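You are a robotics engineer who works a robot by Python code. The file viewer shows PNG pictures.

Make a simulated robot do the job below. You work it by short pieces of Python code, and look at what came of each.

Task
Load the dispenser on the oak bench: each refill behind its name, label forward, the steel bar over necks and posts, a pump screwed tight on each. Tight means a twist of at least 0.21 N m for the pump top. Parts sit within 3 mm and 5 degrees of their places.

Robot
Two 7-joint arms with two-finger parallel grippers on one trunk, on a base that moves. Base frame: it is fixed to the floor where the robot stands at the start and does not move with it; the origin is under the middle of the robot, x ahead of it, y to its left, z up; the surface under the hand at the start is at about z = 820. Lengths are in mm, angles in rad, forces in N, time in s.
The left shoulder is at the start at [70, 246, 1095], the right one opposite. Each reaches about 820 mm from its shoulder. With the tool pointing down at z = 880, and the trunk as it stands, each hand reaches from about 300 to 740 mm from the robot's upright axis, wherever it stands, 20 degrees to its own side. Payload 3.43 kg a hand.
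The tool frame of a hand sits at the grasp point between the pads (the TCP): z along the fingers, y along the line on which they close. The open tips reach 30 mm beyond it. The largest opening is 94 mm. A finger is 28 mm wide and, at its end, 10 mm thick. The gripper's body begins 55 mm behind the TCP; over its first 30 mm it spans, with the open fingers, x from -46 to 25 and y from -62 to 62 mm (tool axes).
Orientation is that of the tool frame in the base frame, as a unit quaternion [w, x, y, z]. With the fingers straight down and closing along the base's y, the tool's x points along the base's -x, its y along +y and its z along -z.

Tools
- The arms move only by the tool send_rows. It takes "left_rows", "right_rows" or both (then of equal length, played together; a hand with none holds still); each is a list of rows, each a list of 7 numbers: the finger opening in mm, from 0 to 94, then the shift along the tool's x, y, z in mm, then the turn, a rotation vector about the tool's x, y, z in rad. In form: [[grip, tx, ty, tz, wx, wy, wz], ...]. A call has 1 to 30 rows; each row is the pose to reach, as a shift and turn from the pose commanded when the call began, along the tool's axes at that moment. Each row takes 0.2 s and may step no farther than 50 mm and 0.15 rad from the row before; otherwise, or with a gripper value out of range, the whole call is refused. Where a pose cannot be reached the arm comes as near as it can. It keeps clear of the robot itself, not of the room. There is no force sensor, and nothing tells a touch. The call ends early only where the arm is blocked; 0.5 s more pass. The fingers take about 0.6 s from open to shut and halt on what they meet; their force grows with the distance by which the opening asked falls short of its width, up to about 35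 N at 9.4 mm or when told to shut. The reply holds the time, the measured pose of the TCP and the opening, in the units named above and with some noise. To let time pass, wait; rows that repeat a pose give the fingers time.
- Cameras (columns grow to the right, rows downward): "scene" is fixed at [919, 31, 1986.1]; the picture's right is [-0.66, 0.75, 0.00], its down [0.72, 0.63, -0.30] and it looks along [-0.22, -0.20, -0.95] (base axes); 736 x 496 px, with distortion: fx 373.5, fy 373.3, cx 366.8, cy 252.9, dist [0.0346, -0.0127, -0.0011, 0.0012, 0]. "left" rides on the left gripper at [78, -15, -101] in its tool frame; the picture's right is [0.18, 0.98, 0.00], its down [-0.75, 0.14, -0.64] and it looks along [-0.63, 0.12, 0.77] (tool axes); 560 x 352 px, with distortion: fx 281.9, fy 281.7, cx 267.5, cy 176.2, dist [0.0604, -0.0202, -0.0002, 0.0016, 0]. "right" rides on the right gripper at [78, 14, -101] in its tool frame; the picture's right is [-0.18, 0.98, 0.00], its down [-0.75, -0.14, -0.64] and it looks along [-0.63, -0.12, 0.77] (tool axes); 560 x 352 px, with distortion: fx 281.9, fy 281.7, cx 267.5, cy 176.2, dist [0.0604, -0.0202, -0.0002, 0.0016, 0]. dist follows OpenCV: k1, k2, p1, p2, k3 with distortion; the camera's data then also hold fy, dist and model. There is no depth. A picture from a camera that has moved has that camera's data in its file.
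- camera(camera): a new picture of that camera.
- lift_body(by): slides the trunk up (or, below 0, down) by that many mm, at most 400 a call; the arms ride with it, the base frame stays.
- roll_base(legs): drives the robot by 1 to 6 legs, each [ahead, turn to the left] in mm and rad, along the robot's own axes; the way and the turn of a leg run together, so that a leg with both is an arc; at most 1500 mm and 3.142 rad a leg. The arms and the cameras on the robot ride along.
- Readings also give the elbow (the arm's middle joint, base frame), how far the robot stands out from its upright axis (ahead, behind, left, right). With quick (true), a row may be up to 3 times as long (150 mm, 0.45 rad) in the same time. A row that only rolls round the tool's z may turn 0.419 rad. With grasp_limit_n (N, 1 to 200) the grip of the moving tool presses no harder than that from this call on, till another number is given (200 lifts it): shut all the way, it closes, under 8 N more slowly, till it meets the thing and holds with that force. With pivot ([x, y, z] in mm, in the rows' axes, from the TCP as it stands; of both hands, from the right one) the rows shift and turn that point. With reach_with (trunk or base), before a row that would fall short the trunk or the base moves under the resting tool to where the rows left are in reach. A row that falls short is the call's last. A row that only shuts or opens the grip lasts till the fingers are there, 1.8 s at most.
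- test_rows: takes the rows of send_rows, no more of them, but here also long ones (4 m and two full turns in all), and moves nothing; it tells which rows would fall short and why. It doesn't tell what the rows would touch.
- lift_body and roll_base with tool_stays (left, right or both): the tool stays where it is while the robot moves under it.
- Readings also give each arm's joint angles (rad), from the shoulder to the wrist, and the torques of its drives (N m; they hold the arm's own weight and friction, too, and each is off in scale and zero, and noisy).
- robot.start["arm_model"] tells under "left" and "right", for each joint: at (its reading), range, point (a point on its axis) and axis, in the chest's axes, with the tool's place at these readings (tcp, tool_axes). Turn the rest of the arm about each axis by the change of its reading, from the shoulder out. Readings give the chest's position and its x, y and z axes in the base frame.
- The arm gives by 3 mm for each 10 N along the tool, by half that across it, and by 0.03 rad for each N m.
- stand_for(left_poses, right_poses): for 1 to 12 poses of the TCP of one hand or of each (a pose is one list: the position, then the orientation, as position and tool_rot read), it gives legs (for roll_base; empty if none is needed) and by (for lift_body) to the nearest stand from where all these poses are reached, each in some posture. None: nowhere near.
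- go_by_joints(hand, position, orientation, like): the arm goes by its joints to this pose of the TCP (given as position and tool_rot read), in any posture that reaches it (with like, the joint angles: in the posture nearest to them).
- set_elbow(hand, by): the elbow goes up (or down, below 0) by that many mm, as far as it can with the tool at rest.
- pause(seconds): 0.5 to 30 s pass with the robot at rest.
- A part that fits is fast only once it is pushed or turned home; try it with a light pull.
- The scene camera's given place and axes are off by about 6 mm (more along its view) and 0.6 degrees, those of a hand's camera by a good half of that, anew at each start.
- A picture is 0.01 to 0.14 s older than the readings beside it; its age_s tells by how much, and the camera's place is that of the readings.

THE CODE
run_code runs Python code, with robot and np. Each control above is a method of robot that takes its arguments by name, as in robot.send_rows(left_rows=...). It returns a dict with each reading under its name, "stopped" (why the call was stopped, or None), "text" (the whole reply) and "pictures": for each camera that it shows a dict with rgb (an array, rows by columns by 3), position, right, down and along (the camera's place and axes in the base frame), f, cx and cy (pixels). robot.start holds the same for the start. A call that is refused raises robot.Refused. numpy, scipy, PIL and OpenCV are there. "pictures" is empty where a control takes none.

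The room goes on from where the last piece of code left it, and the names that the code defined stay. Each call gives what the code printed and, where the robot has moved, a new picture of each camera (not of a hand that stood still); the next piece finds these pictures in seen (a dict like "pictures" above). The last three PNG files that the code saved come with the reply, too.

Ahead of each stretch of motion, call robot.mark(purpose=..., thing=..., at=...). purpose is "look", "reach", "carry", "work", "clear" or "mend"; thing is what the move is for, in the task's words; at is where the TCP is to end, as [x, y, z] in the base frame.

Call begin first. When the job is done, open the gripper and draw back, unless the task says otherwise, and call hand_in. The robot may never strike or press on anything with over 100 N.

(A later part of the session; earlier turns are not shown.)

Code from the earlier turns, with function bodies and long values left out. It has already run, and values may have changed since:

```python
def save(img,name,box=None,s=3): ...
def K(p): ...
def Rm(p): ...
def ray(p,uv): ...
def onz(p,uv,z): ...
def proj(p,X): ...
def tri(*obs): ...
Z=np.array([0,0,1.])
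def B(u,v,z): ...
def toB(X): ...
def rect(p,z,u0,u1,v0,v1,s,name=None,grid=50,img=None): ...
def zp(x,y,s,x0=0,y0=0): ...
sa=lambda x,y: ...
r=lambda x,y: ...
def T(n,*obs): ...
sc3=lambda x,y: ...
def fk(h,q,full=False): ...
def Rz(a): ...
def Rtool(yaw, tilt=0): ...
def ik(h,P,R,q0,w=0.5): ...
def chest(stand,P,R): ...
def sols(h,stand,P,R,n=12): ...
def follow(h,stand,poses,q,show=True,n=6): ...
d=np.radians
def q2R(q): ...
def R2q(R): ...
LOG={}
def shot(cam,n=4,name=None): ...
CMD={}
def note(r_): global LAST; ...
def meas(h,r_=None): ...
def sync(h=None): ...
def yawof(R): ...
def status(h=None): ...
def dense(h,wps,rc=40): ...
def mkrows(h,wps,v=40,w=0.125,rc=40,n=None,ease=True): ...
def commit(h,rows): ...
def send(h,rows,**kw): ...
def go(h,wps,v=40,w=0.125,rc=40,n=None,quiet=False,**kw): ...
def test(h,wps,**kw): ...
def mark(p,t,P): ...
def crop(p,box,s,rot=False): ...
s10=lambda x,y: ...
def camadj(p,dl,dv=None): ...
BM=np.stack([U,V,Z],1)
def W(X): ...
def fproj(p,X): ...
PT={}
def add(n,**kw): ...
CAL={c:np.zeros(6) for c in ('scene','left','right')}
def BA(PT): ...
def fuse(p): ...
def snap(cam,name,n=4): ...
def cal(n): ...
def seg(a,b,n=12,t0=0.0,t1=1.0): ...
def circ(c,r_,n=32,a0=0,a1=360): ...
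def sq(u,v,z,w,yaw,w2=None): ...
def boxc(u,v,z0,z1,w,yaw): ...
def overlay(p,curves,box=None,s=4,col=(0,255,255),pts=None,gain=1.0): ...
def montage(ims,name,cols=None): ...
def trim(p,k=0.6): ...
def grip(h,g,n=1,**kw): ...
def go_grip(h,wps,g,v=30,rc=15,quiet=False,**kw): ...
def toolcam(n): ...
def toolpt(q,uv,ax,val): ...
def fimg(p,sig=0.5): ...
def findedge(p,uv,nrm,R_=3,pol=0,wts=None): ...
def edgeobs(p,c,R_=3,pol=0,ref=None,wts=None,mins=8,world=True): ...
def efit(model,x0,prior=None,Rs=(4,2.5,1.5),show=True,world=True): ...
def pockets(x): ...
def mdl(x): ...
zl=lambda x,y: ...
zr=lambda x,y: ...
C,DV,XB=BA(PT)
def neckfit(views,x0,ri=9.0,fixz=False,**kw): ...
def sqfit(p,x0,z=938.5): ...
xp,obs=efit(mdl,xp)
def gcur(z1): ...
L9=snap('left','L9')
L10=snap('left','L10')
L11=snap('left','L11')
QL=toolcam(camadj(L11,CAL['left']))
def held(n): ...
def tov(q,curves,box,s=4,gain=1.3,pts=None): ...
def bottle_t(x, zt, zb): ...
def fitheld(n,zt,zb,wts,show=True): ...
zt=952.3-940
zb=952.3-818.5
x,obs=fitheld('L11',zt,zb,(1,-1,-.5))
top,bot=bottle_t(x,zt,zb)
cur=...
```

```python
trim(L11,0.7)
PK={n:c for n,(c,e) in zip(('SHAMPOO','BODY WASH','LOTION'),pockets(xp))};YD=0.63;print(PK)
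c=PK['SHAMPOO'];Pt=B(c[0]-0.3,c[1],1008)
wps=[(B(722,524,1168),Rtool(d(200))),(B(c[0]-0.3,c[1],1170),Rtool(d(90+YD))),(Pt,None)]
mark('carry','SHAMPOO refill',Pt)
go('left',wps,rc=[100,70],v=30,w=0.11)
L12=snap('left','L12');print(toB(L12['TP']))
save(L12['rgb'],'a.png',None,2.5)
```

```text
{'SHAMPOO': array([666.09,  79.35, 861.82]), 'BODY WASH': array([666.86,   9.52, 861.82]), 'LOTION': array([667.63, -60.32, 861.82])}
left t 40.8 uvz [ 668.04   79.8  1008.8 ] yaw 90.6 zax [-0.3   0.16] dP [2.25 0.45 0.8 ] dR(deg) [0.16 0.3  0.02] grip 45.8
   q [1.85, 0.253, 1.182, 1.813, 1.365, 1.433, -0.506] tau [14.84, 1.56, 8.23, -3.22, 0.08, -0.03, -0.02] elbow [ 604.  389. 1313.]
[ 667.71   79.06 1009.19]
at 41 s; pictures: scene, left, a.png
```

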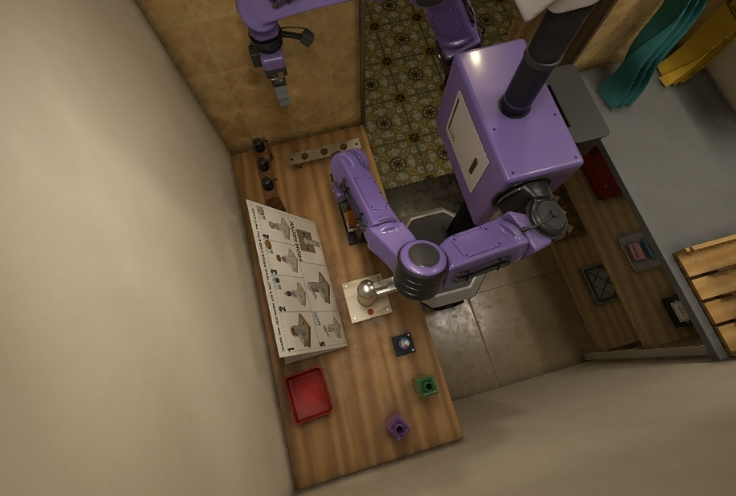

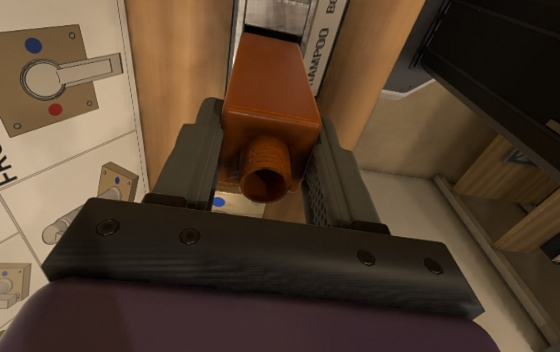

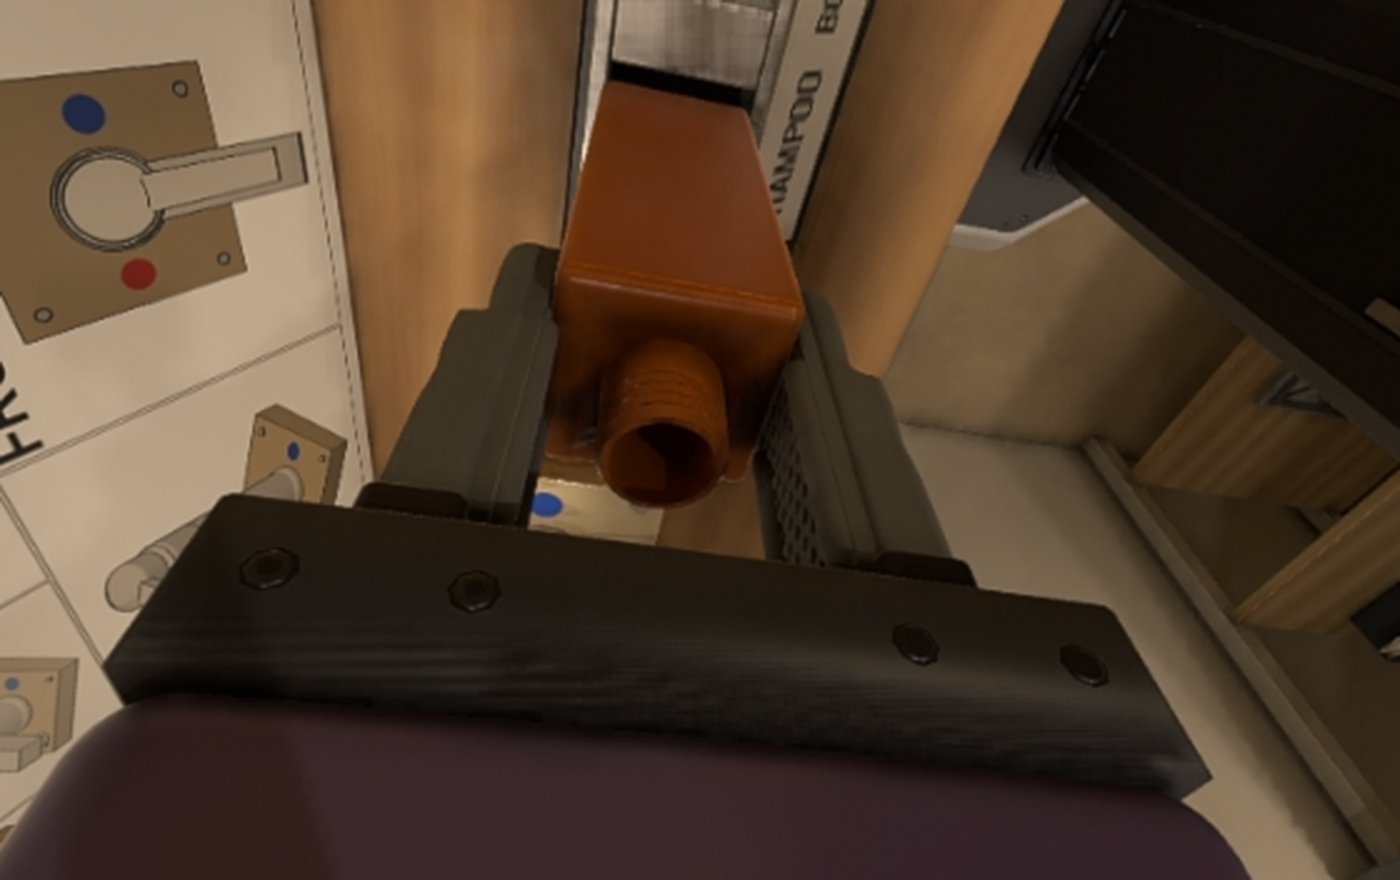

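```python
def align(n,name,zt,zb,wts,show=True):
    p=camadj(LOG[n],CAL['left']);x,obs=fitheld(n,zt,zb,wts);top,bot=bottle_t(x,zt,zb)
    bw=toB(p['TP']+bot@p['TR'].T);tw=toB(p['TP']+top@p['TR'].T);c=PK[name]
    print('foot centre',bw.mean(0),'top centre',tw.mean(0),'pocket',c)
    return p,bw,tw
p,bw,tw=align('L12','SHAMPOO',zt,zb,(1,-1,-.5))
print('foot corners',bw[:2]);print('foot corners by eye',toB(onz(p,[r(606,82),r(747,111)],bw[0,2])))
print('rim corners',toB(onz(p,[r(611,60),r(756,93)],861.8)))
c=PK['SHAMPOO'];a=sq(c[0],c[1],c[2],47.2,YD);print(a)
dn=bw.copy();dn[:,2]=c[2]
cur=[seg(a[i],a[(i+1)%4]) for i in range(4)]+[seg(bw[0],bw[1]),seg(dn[0],dn[1])]
overlay(p,cur,(225,0,325,70),12,gain=1.4).save('a.png')
```

```text
fit [ 0.88  0.07 -0.1  -1.32 42.69] n 43 med px 0.16
foot centre [668.29  78.74 875.38] top centre [667.59  78.21 996.89] pocket [666.09  79.35 861.82]
foot corners [[689.83  57.6  875.2 ]
 [647.15  57.19 875.42]]
foot corners by eye [[689.14  59.06 875.2 ]
 [645.34  58.55 875.2 ]]
rim corners [[688.87  56.02 861.8 ]
 [641.87  56.21 861.8 ]]
[[689.43 103.21 861.82]
 [642.23 102.69 861.82]
 [642.75  55.5  861.82]
 [689.95  56.02 861.82]]
at 41 s; pictures: a.png
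```

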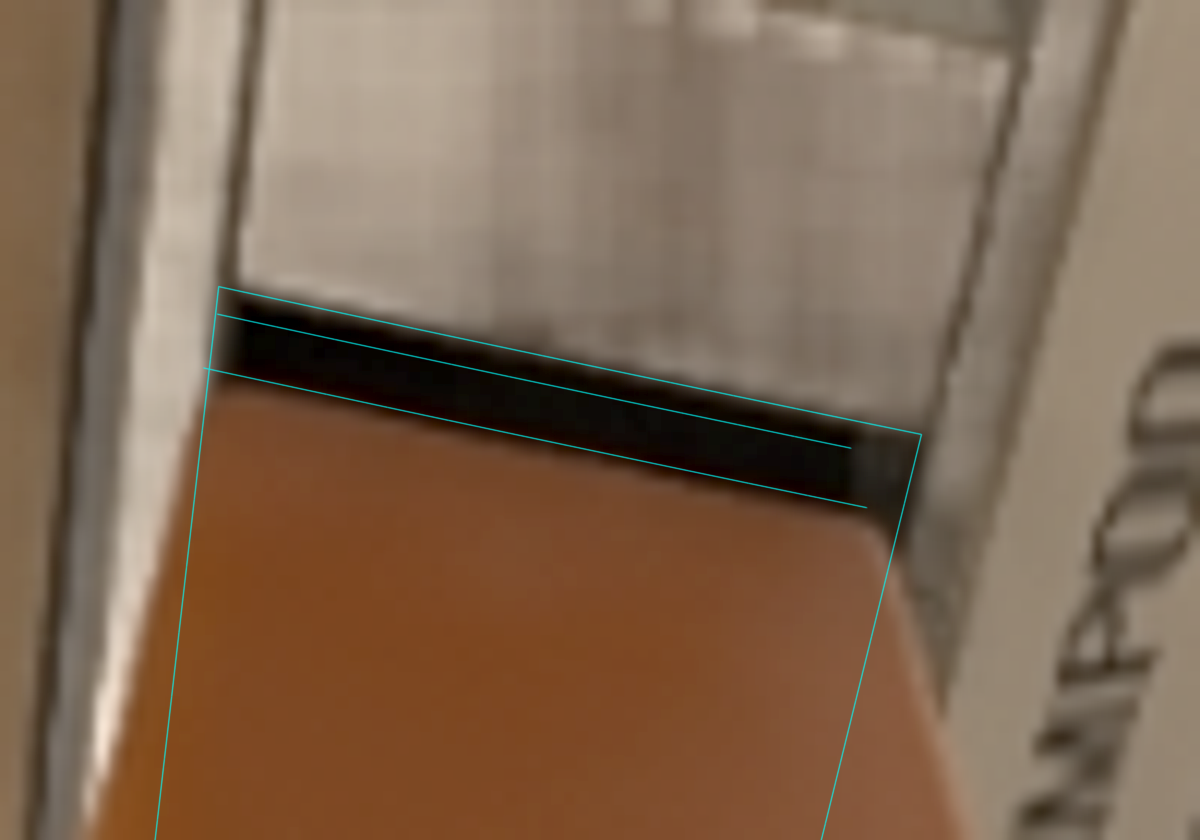

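```python
P=CMD['left'][0]
mark('carry','SHAMPOO refill',B(665.8,78.3,961))
go('left',[(P+B(-1.9,-0.8,-7),None),(P+B(-1.9,-0.8,-21),None)],v=10,rc=3)
L13=snap('left','L13');print(toB(L13['TP']))
p,bw,tw=align('L13','SHAMPOO',zt,zb,(1,-1,-.5))
montage([crop(L12,(215,0,335,130),6),crop(L13,(215,0,335,130),6)],'a.png')
```

```text
left t 42.1 uvz [665.89  78.16 985.5 ] yaw 90.5 zax [-0.09  0.31] dP [ 2.  -0.4 -1.5] dR(deg) [ 0.31  0.09 -0.08] grip 45.8
   q [1.813, 0.239, 1.157, 1.808, 1.335, 1.396, -0.471] tau [14.59, 1.52, 8.32, -2.9, 0.28, 0.14, -0.08] elbow [ 609.  385. 1299.]
[665.41  78.15 986.27]
fit [-4.99  1.68  3.23 -3.79 45.48] n 43 med px 0.19
foot centre [667.26  80.38 852.47] top centre [663.66  83.17 973.99] pocket [666.09  79.35 861.82]
at 42 s; pictures: scene, left, a.png
```

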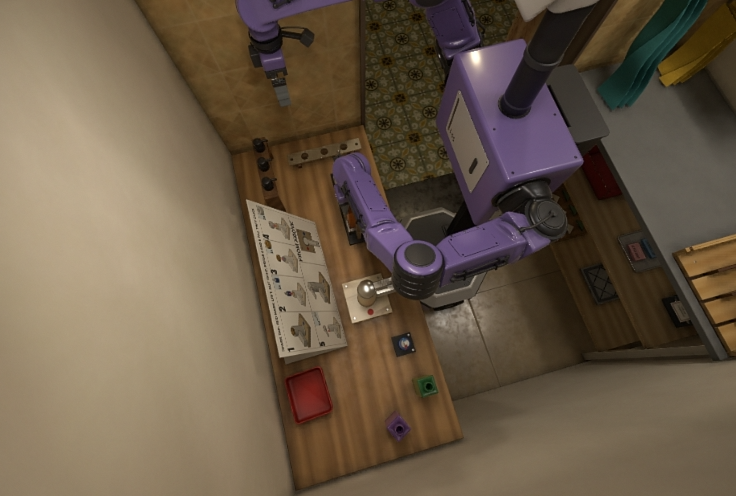

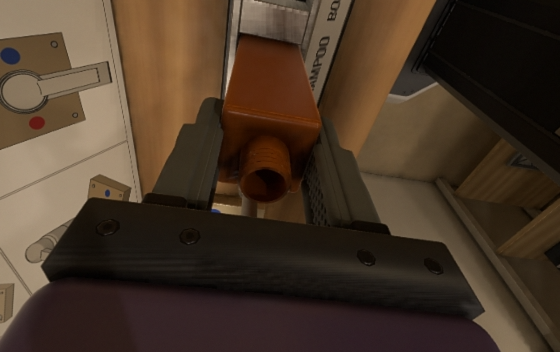

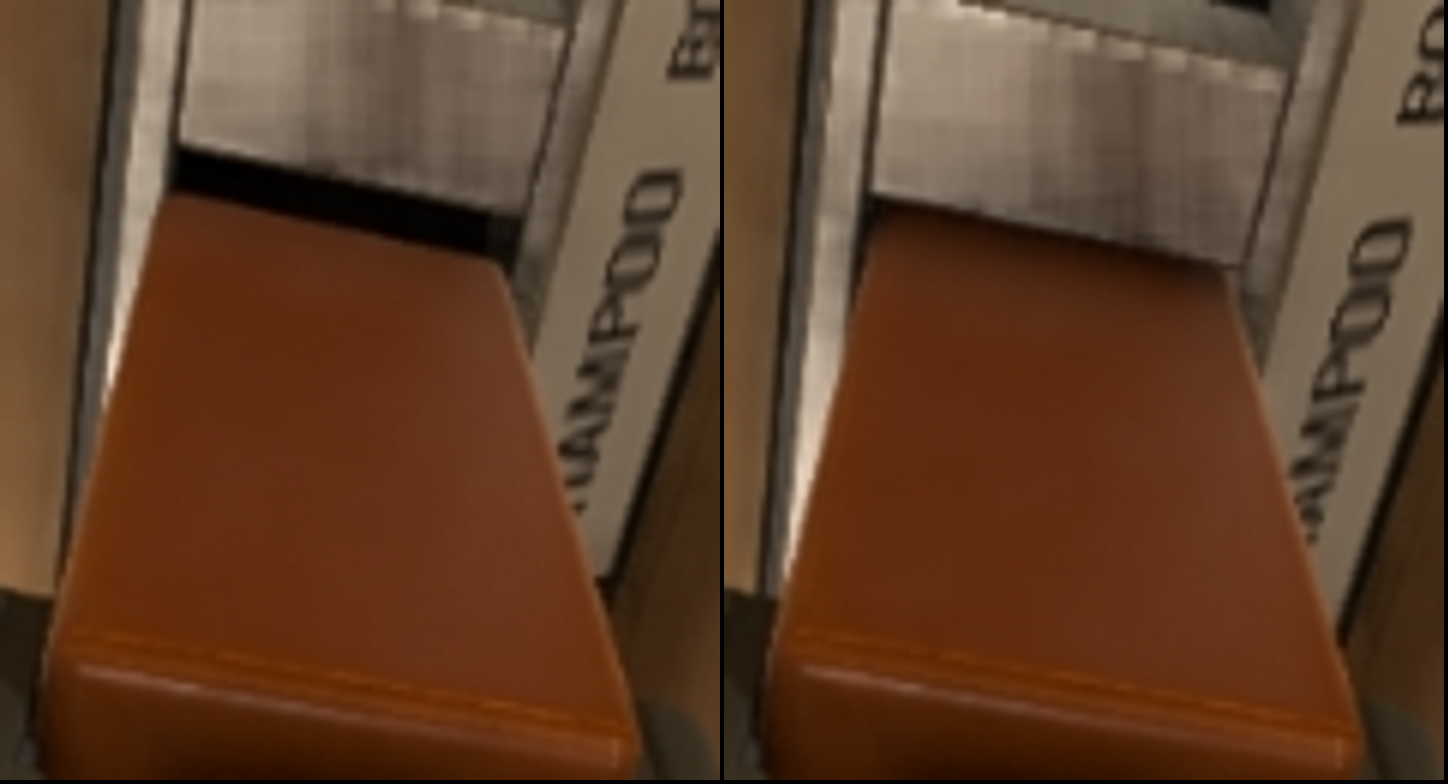

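```python
p=cal('L7');c=PK['SHAMPOO']
cur=[seg(*sq(c[0],c[1],z,47.2,YD)[:2]) for z in (861.8,836,827,820)]
a=sq(c[0],c[1],827,47.2,YD)
p1=cal('R1');c2=PK['BODY WASH']
cur2=[seg(*sq(c2[0],c2[1],z,47.2,YD)[[3,0]]) for z in (861.8,836,827,820)]
montage([overlay(p,cur,(220,20,310,110),8,gain=2.2),overlay(p1,cur2,(175,50,250,120),10,gain=2.2)],'a.png')
```

```text
at 42 s; pictures: a.png
```

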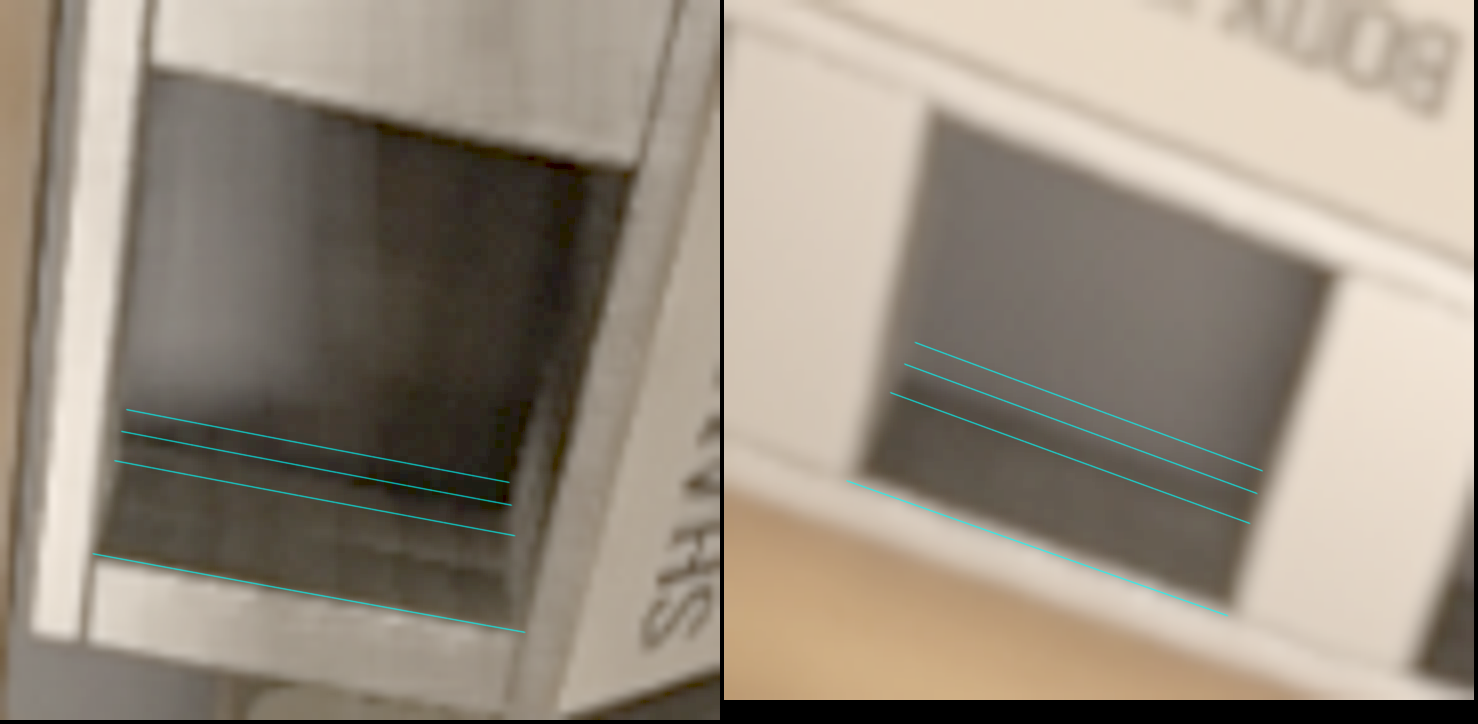

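```python
P=CMD['left'][0]
mark('carry','SHAMPOO refill',B(665.6,78.3,960))
go_grip('left',[(P+B(0.3,0,-26),None)],62,v=12)
L14=snap('left','L14');print(toB(L14['TP']))
p=camadj(L14,CAL['left']);c=PK['SHAMPOO']
cur=boxc(c[0],c[1],862,948,44,YD)+[circ((c[0],c[1],970),9.25)]
montage([crop(L13,(190,0,350,215),4),overlay(p,cur,(190,0,350,215),4)],'a.png')
```

```text
left t 43.8 uvz [663.99  79.06 959.3 ] yaw 90.5 zax [-0.2   0.11] dP [-0.21  0.51 -1.7 ] dR(deg) [ 0.11  0.2  -0.08] grip 61.9
   q [1.763, 0.223, 1.126, 1.787, 1.302, 1.351, -0.447] tau [14.74, 0.98, 7.44, -2.46, 0.2, 0.1, -0.1] elbow [ 613.  383. 1288.]
[664.07  78.56 960.04]
at 44 s; pictures: scene, left, a.png
```

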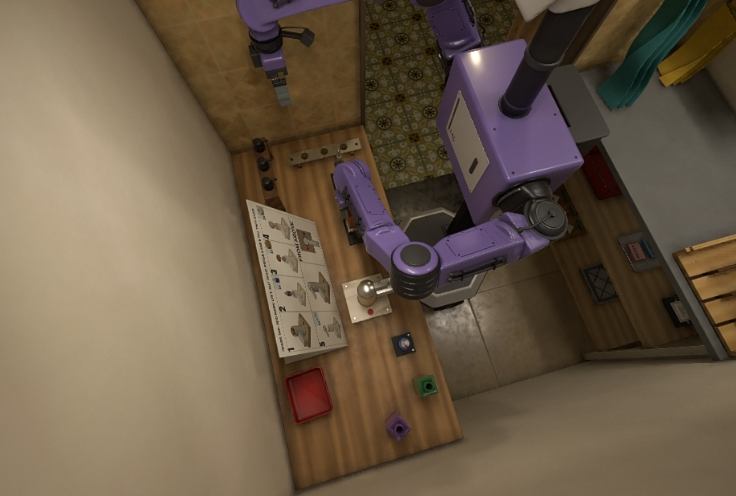

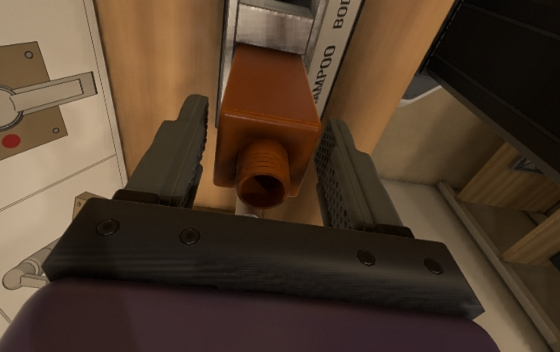

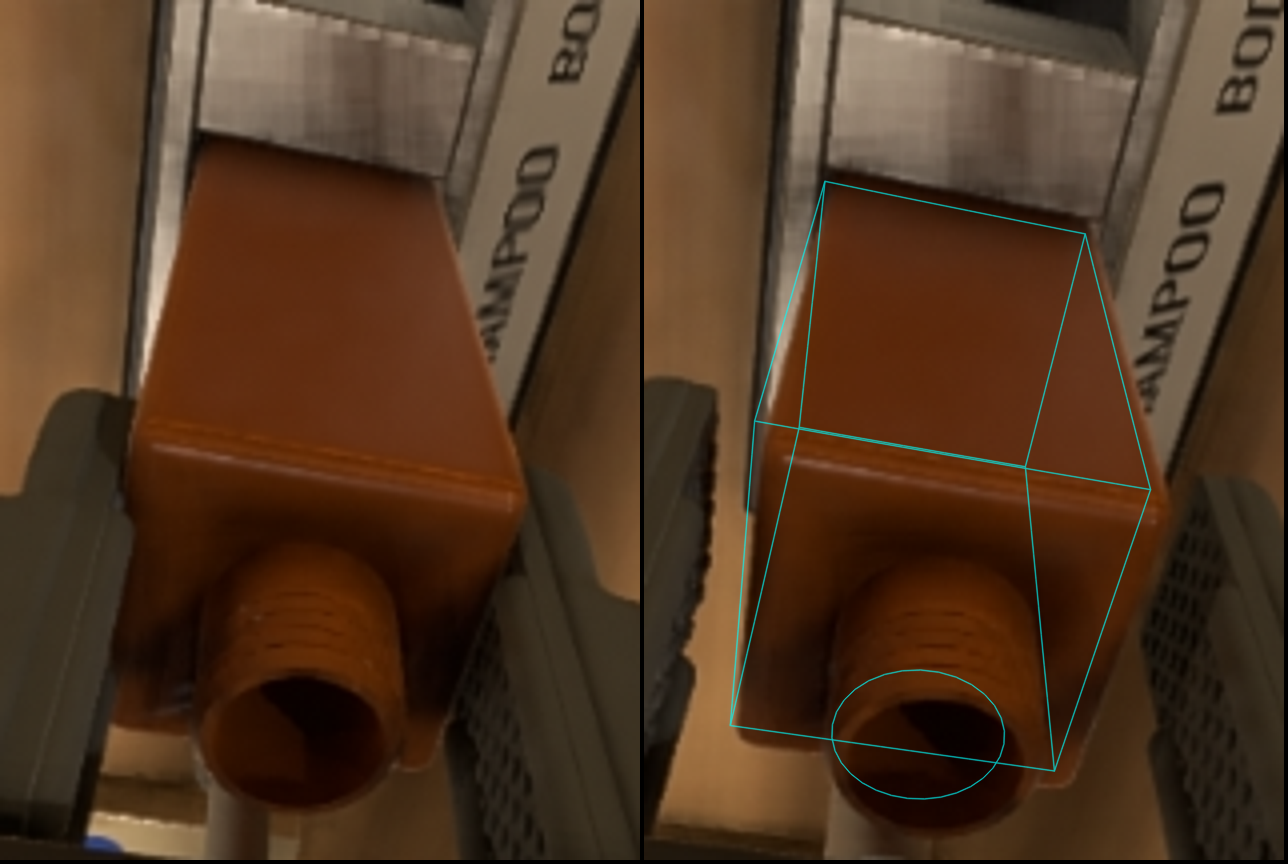

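```python
trim(L14,0.5)
P=toB(CMD['left'][0]);Pt=B(604.5,615.4,1008)
wps=[(B(P[0],P[1],1075),None,66),(B(604.5,615.4,1075),Rtool(d(91)),68),(Pt,None,68)]
test('left',wps,rc=[45,60],v=42)
mark('clear','SHAMPOO refill',B(P[0],P[1],1075))
rows=mkrows('left',wps,rc=[45,60],v=42)
mark('reach','BODY WASH refill',Pt)
send('left',rows);status('left')
L15=snap('left','L15');print(toB(L15['TP']))
S2=snap('scene','S2');DV['S2']=DV['S0']
o=neckfit([cal('L15')],[604.5,615.4,962],fixz=True)
cur=boxc(o[0],o[1],820,939,44,1)+[circ(o[:3],9.25)]
montage([overlay(cal('L15'),cur,s=6,gain=1.5),crop(S2,(320,150,400,260),8)],'a.png')
```

```text
18 rows: every row is in reach
left t 47.8 uvz [ 605.93  614.74 1009.2 ] yaw 91.2 zax [-0.1   0.05] dP [ 1.43 -0.66  1.2 ] dR(deg) [0.05 0.1  0.16] grip 67.1
   q [2.302, 1.976, 0.878, 1.988, 0.628, 2.065, -2.152] tau [4.28, -8.69, 7.43, 0.95, 0.08, -0.02, -0.03] elbow [ 274.  620. 1171.]
[ 605.41  613.79 1009.28]
fit [603.6  617.58 962.     9.53] n 32 med px 0.13
at 48 s; pictures: scene, left, a.png
```

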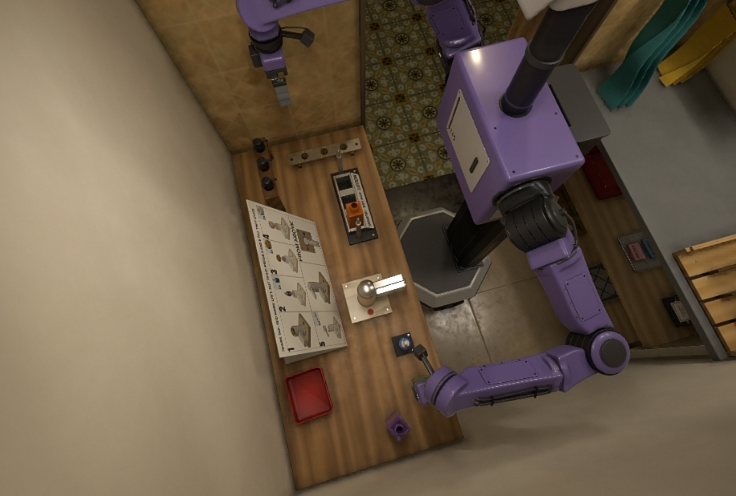

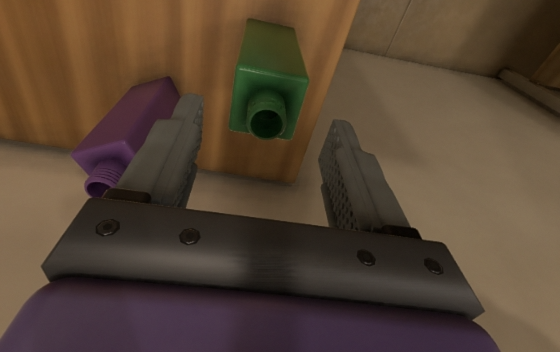

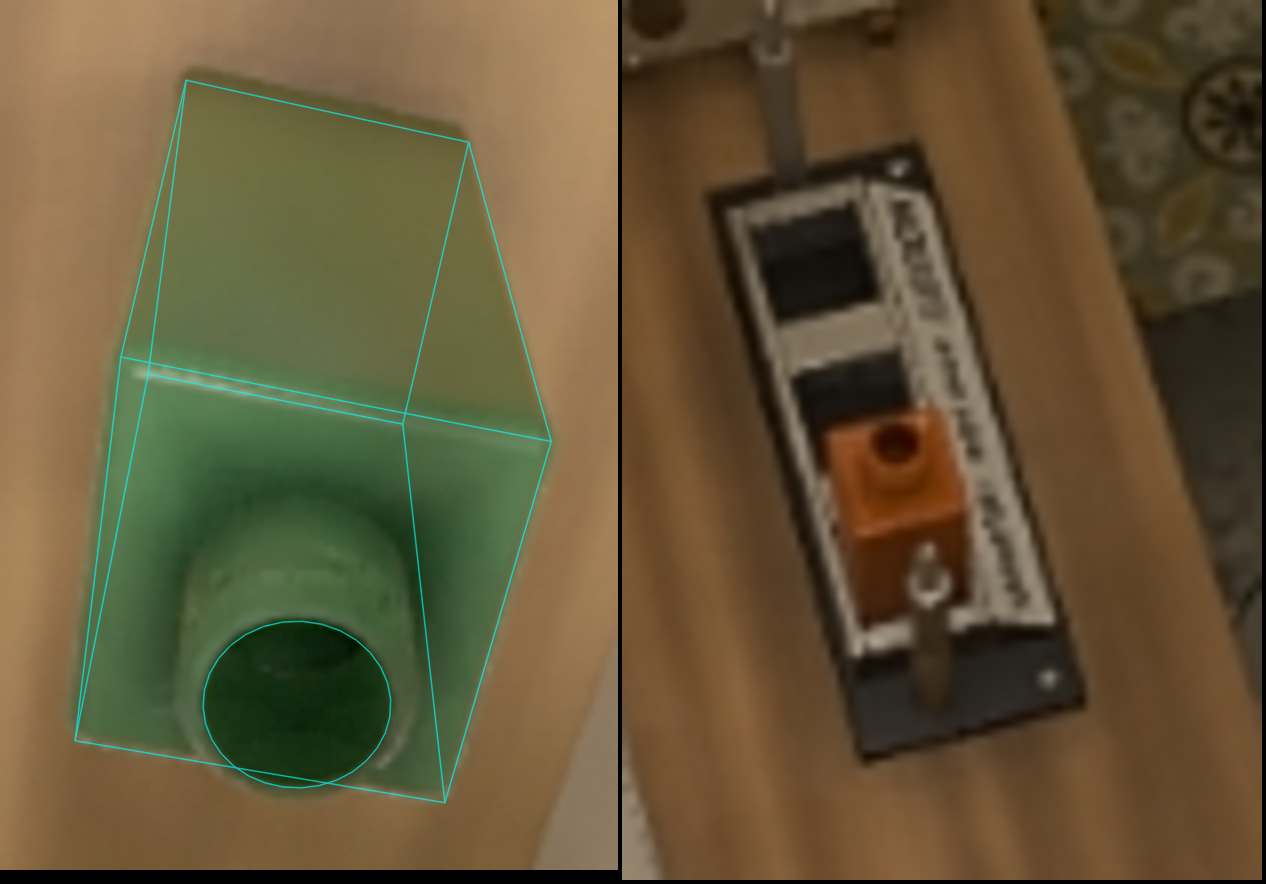

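```python
def neckuv(n,x0,ri=9.25,Rs=(3,1.5)):
    p=cal(n);x=neckfit([p],x0,ri=ri,fixz=True,Rs=Rs,show=False);return tuple(fproj(p,W(x[:3])))
for n in ('L5','L8','L15'): add('gneck',**{n:neckuv(n,[604.5,616,962.5])})
add('gneck',S0=neckuv('S0',[604.5,616,962.5],7.7,(1.5,1.5)))
for n in ('L4','L5'): add('oneck',**{n:neckuv(n,[725.8,541.3,962])})
add('oneck2',L8=neckuv('L8',[721.8,524,962]),S1=neckuv('S1',[721.8,525,962],7.7,(1.5,1.5)));PT['oneck2']['S0']=PT['oneck2'].pop('S1')
add('pneck',S0=neckuv('S0',toB(onz(cal('S0'),s10(494,843),962)),7.7,(1.5,1.5)),L15=(97.2,187.5),R2=r(1385,558))
add('oneck3',L14=neckuv('L14',[665,82,972]),S0=neckuv('S2',[665,81,972],7.7,(1.5,1.5)))
C,DV_,XB=BA(PT);CAL.update(C);DV.update(DV_)
crop(L15,(60,60,200,210),7).save('a.png')
print('bench corner',toB(onz(cal('L15'),(293,184),820)),toB(onz(cal('L15'),(190,168),820)),toB(onz(cal('L15'),(20,140),820)))
```

```text
scene [ 1.63  2.74 -1.05 -2.61  1.86 -7.92] sd [3.22 3.26 2.4  2.74 2.79 1.72]
left [ 2.28 -1.25 -1.77 -1.99  0.45 -4.56] sd [0.58 1.38 1.6  1.37 1.33 1.22]
right [-2.38 -1.33 -1.59 -3.08 -1.42  3.88] sd [0.99 1.54 1.66 2.05 1.69 1.36]
rms 0.2449567031271197 [(('pneck', 'S0'), array([-1.1, -0.2]))]
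postRtip [ 668.39 -107.35  981.36] [0.76 0.87 2.23]
postLtip [665.91 126.49 981.49] [0.76 0.61 2.2 ]
screwR [ 620.71 -112.51  828.34] [1.05 0.92 3.1 ]
screwL [617.86 130.87 828.78] [0.55 0.52 2.23]
barh4 [ 822.26 -209.79  833.73] [0.93 1.11 2.55]
barh3 [ 774.84 -211.53  832.28] [0.92 2.05 3.86]
barh0 [ 587.94 -211.4   834.05] [0.96 1.14 3.64]
cardTR [ 945.75   38.38 1080.91] [1.15 0.73 2.25]
cardBR [796.36  35.38 820.68] [0.89 0.75 2.42]
cardBL [787.19 453.99 820.94] [0.48 0.61 2.36]
tapBL [745.7  381.48 834.51] [1.01 1.05 2.63]
tapFL [641.69 380.82 835.43] [0.74 0.49 2.47]
tapBR [746.68 278.36 835.7 ] [0.5  0.48 2.15]
tapFR [643.74 277.03 835.35] [0.93 0.68 2.38]
tapblue [694.67 283.15 835.97] [0.71 0.58 2.3 ]
cartscrewL [597.63 516.1  821.77] [0.57 0.5  2.22]
cartscrewR [600.02 470.33 823.19] [0.56 0.59 2.26]
cartBR [653.11 463.81 820.8 ] [0.56 0.54 2.38]
cartBL [650.43 523.57 821.43] [0.69 1.39 3.78]
oneck [726.09 541.62 961.45] [0.44 0.44 2.14]
gneck [604.29 616.25 962.18] [0.48 0.51 2.16]
carttop [623.32 493.1  890.92] [0.66 0.51 2.31]
oneck2 [722.34 524.77 962.22] [1.22 0.57 3.15]
pneck [709.37 691.96 960.29] [1.08 0.73 2.35]
oneck3 [665.41  78.64 975.1 ] [0.75 0.99 2.31]
L0 [ 0.17  0.11  0.21  0.01 -0.42  0.03]
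L14 [ 0.11 -0.06 -0.01 -0.02 -0.03 -0.04]
L15 [-0.09 -0.24 -0.39 -0.25  0.14  0.22]
L2 [-0.17 -0.22  0.11 -0.78  0.21 -0.09]
L3 [ 0.12  0.12 -0.13  0.21  0.04 -0.01]
L4 [-0.34  0.35  0.04  0.62  0.63 -0.09]
L5 [ 0.19 -0.16  0.06 -0.22 -0.27  0.58]
L6c [-0.01  0.06 -0.04  0.05 -0.03 -0.17]
L7 [ 0.19 -0.07  0.11  0.02 -0.34 -0.13]
L8 [ 0.02  0.1   0.03  0.08  0.01 -0.06]
R0 [-0.23  0.37 -0.15  0.43  0.27  0.07]
R1 [ 0.39  0.18  0.12  0.32 -1.21 -0.12]
R2 [-0.17 -0.38  0.06 -0.32  0.39  0.06]
R3 [-0.18 -0.18 -0.03 -0.22  0.38 -0.24]
S0 [ 0.  0. -0.  0.  0.  0.]
bench corner [532.91 778.23 820.  ] [671.76 779.34 820.  ] [866.82 778.44 820.  ]
at 48 s; pictures: a.png
```

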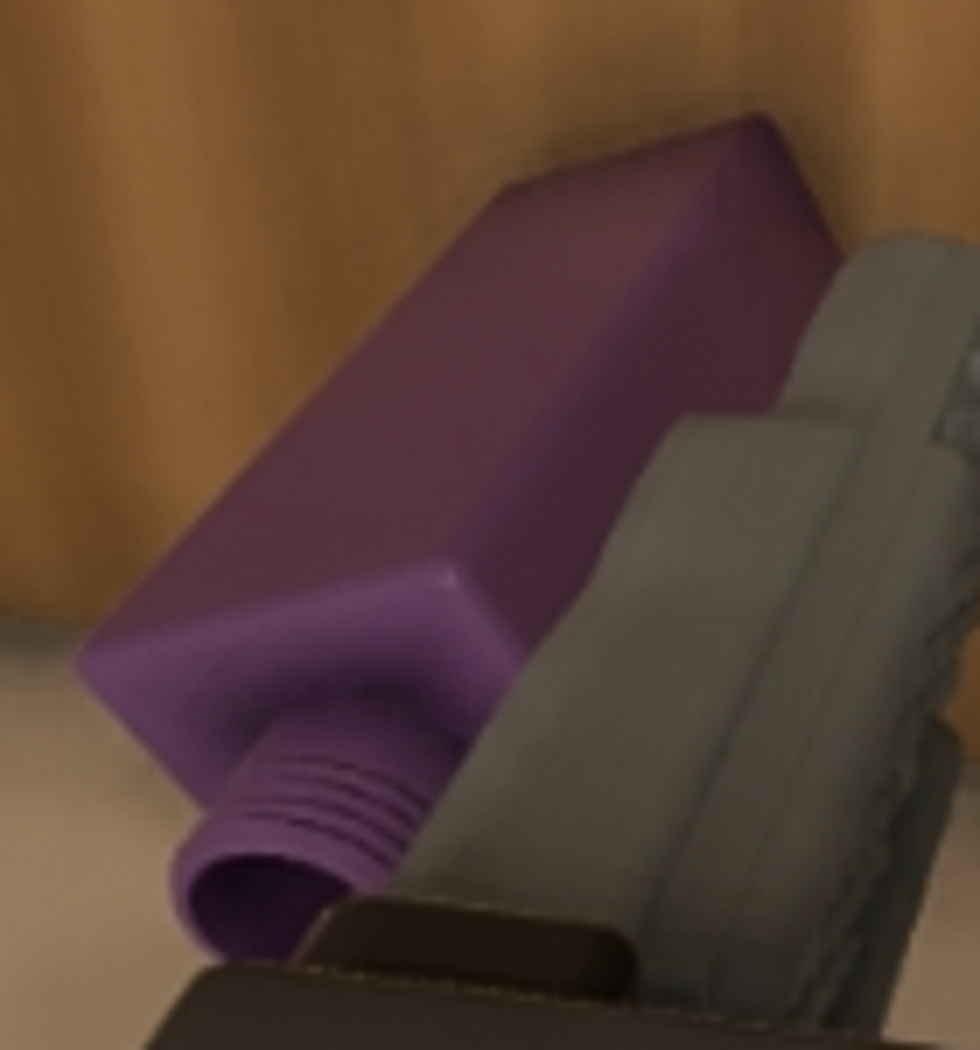

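```python
add('pneck',L15=(100,190.7))
trim(L15,0.7)
Pg=B(604.0,616.3,954)
mark('reach','BODY WASH refill',Pg)
go_grip('left',[(B(604.0,616.3,985),Rtool(d(91)),64),(Pg,None,60)],0)
L16=snap('left','L16');print(toB(L16['TP']))
crop(L16,(170,0,380,240),4).save('a.png')
```

```text
left t 49.8 uvz [604.42 616.86 953.1 ] yaw 91.3 zax [ 0.25 -0.26] dP [ 0.42  0.56 -0.9 ] dR(deg) [-0.26 -0.25  0.31] grip 45.6
   q [2.339, 2.005, 0.71, 1.941, 0.649, 1.876, -2.079] tau [4.41, -9.04, 7.56, 1.29, 0.13, -0.03, -0.05] elbow [ 270.  612. 1159.]
[604.33 616.36 952.9 ]
at 50 s; pictures: scene, left, a.png
```

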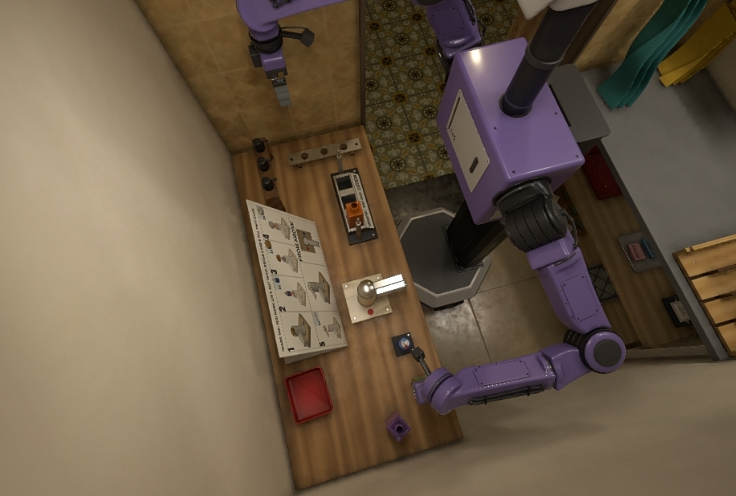

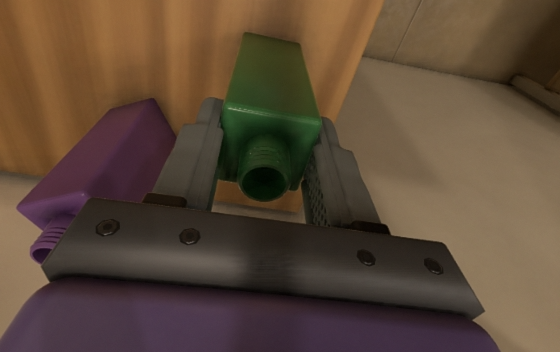

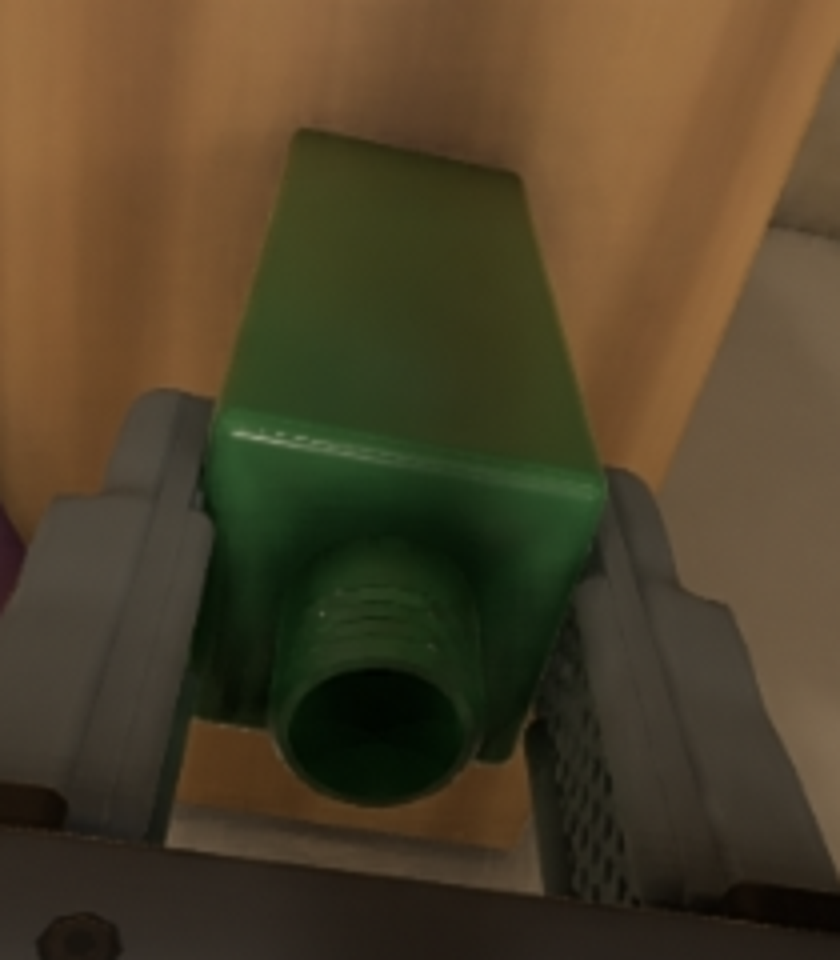

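```python
c=PK['BODY WASH'];Pt=B(665.3,8.7,1008)
wps=[(B(604,616.3,1060),None),(B(640,430,1166),Rtool(d(90+YD))),(B(665.3,8.7,1166),None),(Pt,None)]
t=test('left',wps,rc=[60,80,50],v=31)
if 'every row' in t['text']:
    mark('carry','BODY WASH refill',Pt)
    go('left',wps,rc=[60,80,50],v=31)
    L17=snap('left','L17');print(toB(L17['TP']))
    save(L17['rgb'],'a.png',None,2.5);crop(L17,(225,0,325,70),12).save('b.png')
```

```text
30 rows: every row is in reach
left t 56.3 uvz [ 665.54    9.96 1006.9 ] yaw 90.8 zax [ 0.2  -0.11] dP [ 0.24  1.26 -1.1 ] dR(deg) [-0.11 -0.2   0.17] grip 45.6
   q [1.778, 0.045, 1.251, 1.618, 1.339, 1.492, -0.483] tau [15.0, 2.8, 8.42, -2.8, 0.07, -0.03, -0.03] elbow [ 615.  327. 1295.]
[ 665.05    9.6  1007.3 ]
at 56 s; pictures: scene, left, a.png, b.png
```

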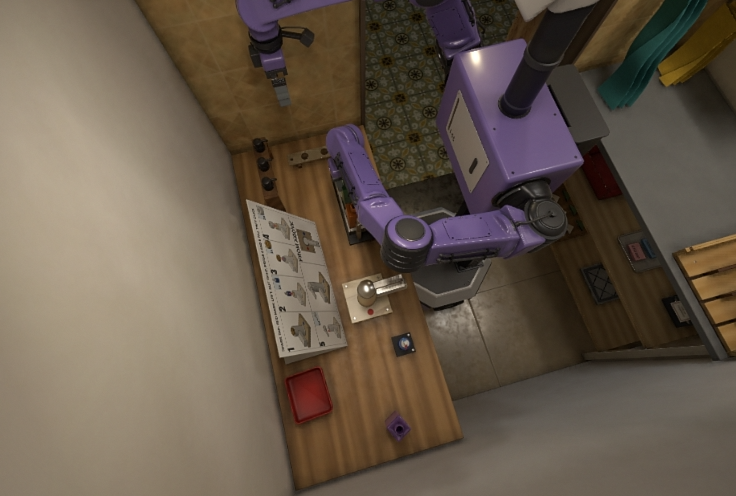

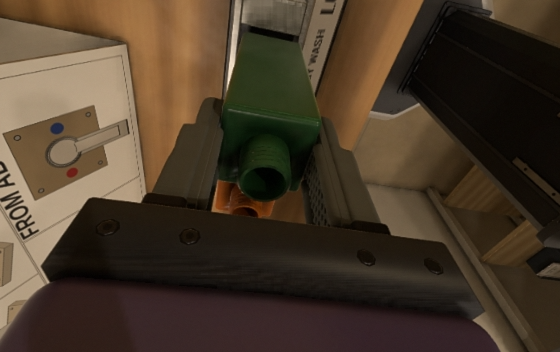

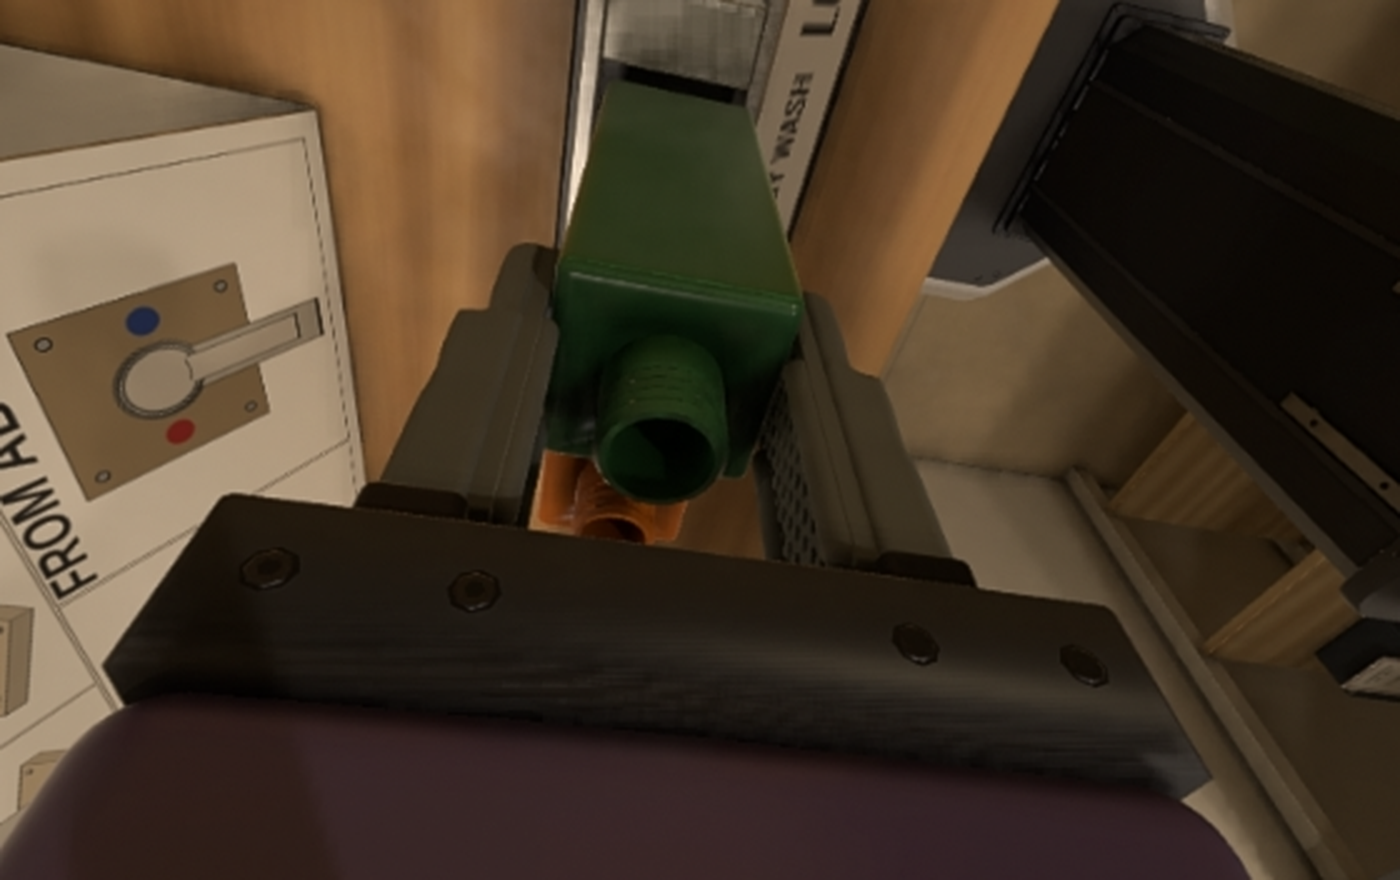

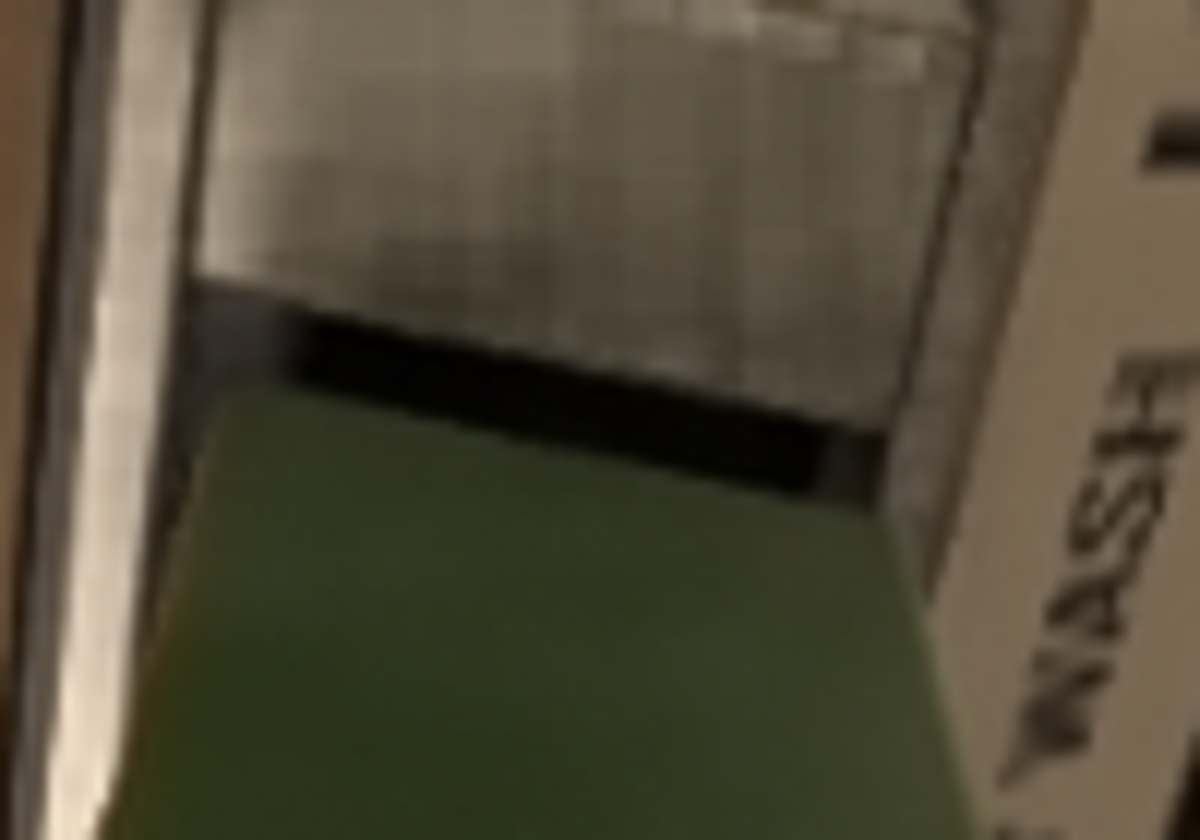

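```python
z12=lambda x,y:zp(x,y,12,225,0)
def footrim(n,foot,rim,zb):
    p=camadj(LOG[n],CAL['left']);zf=p['TP'][2]-zb
    f=toB(onz(p,foot,zf));m=toB(onz(p,rim,861.8));print('foot',f,'\nrim',m,'\nfoot-rim centre',f.mean(0)-m.mean(0))
footrim('L12',[z12(212,387),z12(877,525)],[z12(232,291),z12(922,436)],133)
footrim('L17',[z12(226,378),z12(886,515)],[z12(192,277),z12(892,434)],133.5)
```

```text
foot [[689.48  57.82 876.19]
 [646.68  57.38 876.19]] 
rim [[689.41  55.63 861.8 ]
 [643.01  55.12 861.8 ]] 
foot-rim centre [ 1.87  2.23 14.39]
foot [[687.13 -12.65 873.8 ]
 [644.62 -13.35 873.8 ]] 
rim [[690.52 -15.04 861.8 ]
 [643.81 -15.28 861.8 ]] 
foot-rim centre [-1.29  2.16 12.  ]
at 56 s; pictures: none, as the robot has not moved
```

```python
P=CMD['left'][0];z0=L17['TP'][2]
mark('carry','BODY WASH refill',B(666.5,9,965))
go('left',[(P+B(1.5,-0.3,-6),None),(P+B(1.5,-0.3,-21),None)],v=10,rc=3)
L18=snap('left','L18');print(toB(L18['TP']))
dz=z0-L18['TP'][2];dif=np.abs(L18['rgb'][130:200,235:295].astype(int)-L17['rgb'][130:200,235:295]).mean();print('dz',dz,'neck patch change',dif)
if dz>19 and dif<6:
    go_grip('left',[(CMD['left'][0]+B(0.4,0,964.5-L18['TP'][2]),None)],62,v=12)
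    L19=snap('left','L19');print(toB(L19['TP']))
    montage([crop(L18,(190,0,350,215),4),crop(L19,(190,0,350,215),4)],'a.png')
else: montage([crop(L17,(190,0,350,215),4),crop(L18,(190,0,350,215),4)],'a.png')
```

```text
left t 57.4 uvz [667.28   9.3  985.4 ] yaw 90.8 zax [ 0.36 -0.06] dP [ 0.48  0.9  -1.6 ] dR(deg) [-0.06 -0.36  0.17] grip 45.6
   q [1.742, 0.035, 1.227, 1.604, 1.314, 1.457, -0.464] tau [14.69, 1.86, 8.24, -2.16, 0.3, 0.1, -0.05] elbow [ 615.  326. 1282.]
[666.46   9.36 986.14]
dz 21.164799464004545 neck patch change 1.4152380952380952
left t 58.7 uvz [666.15  10.12 964.  ] yaw 90.9 zax [ 0.2  -0.11] dP [-1.05  1.72 -1.36] dR(deg) [-0.11 -0.2   0.27] grip 61.7
   q [1.7, 0.019, 1.199, 1.581, 1.295, 1.424, -0.454] tau [13.91, 0.94, 7.3, -2.62, 0.13, -0.02, -0.03] elbow [ 615.  321. 1269.]
[666.06   9.61 964.27]
at 59 s; pictures: scene, left, a.png
```

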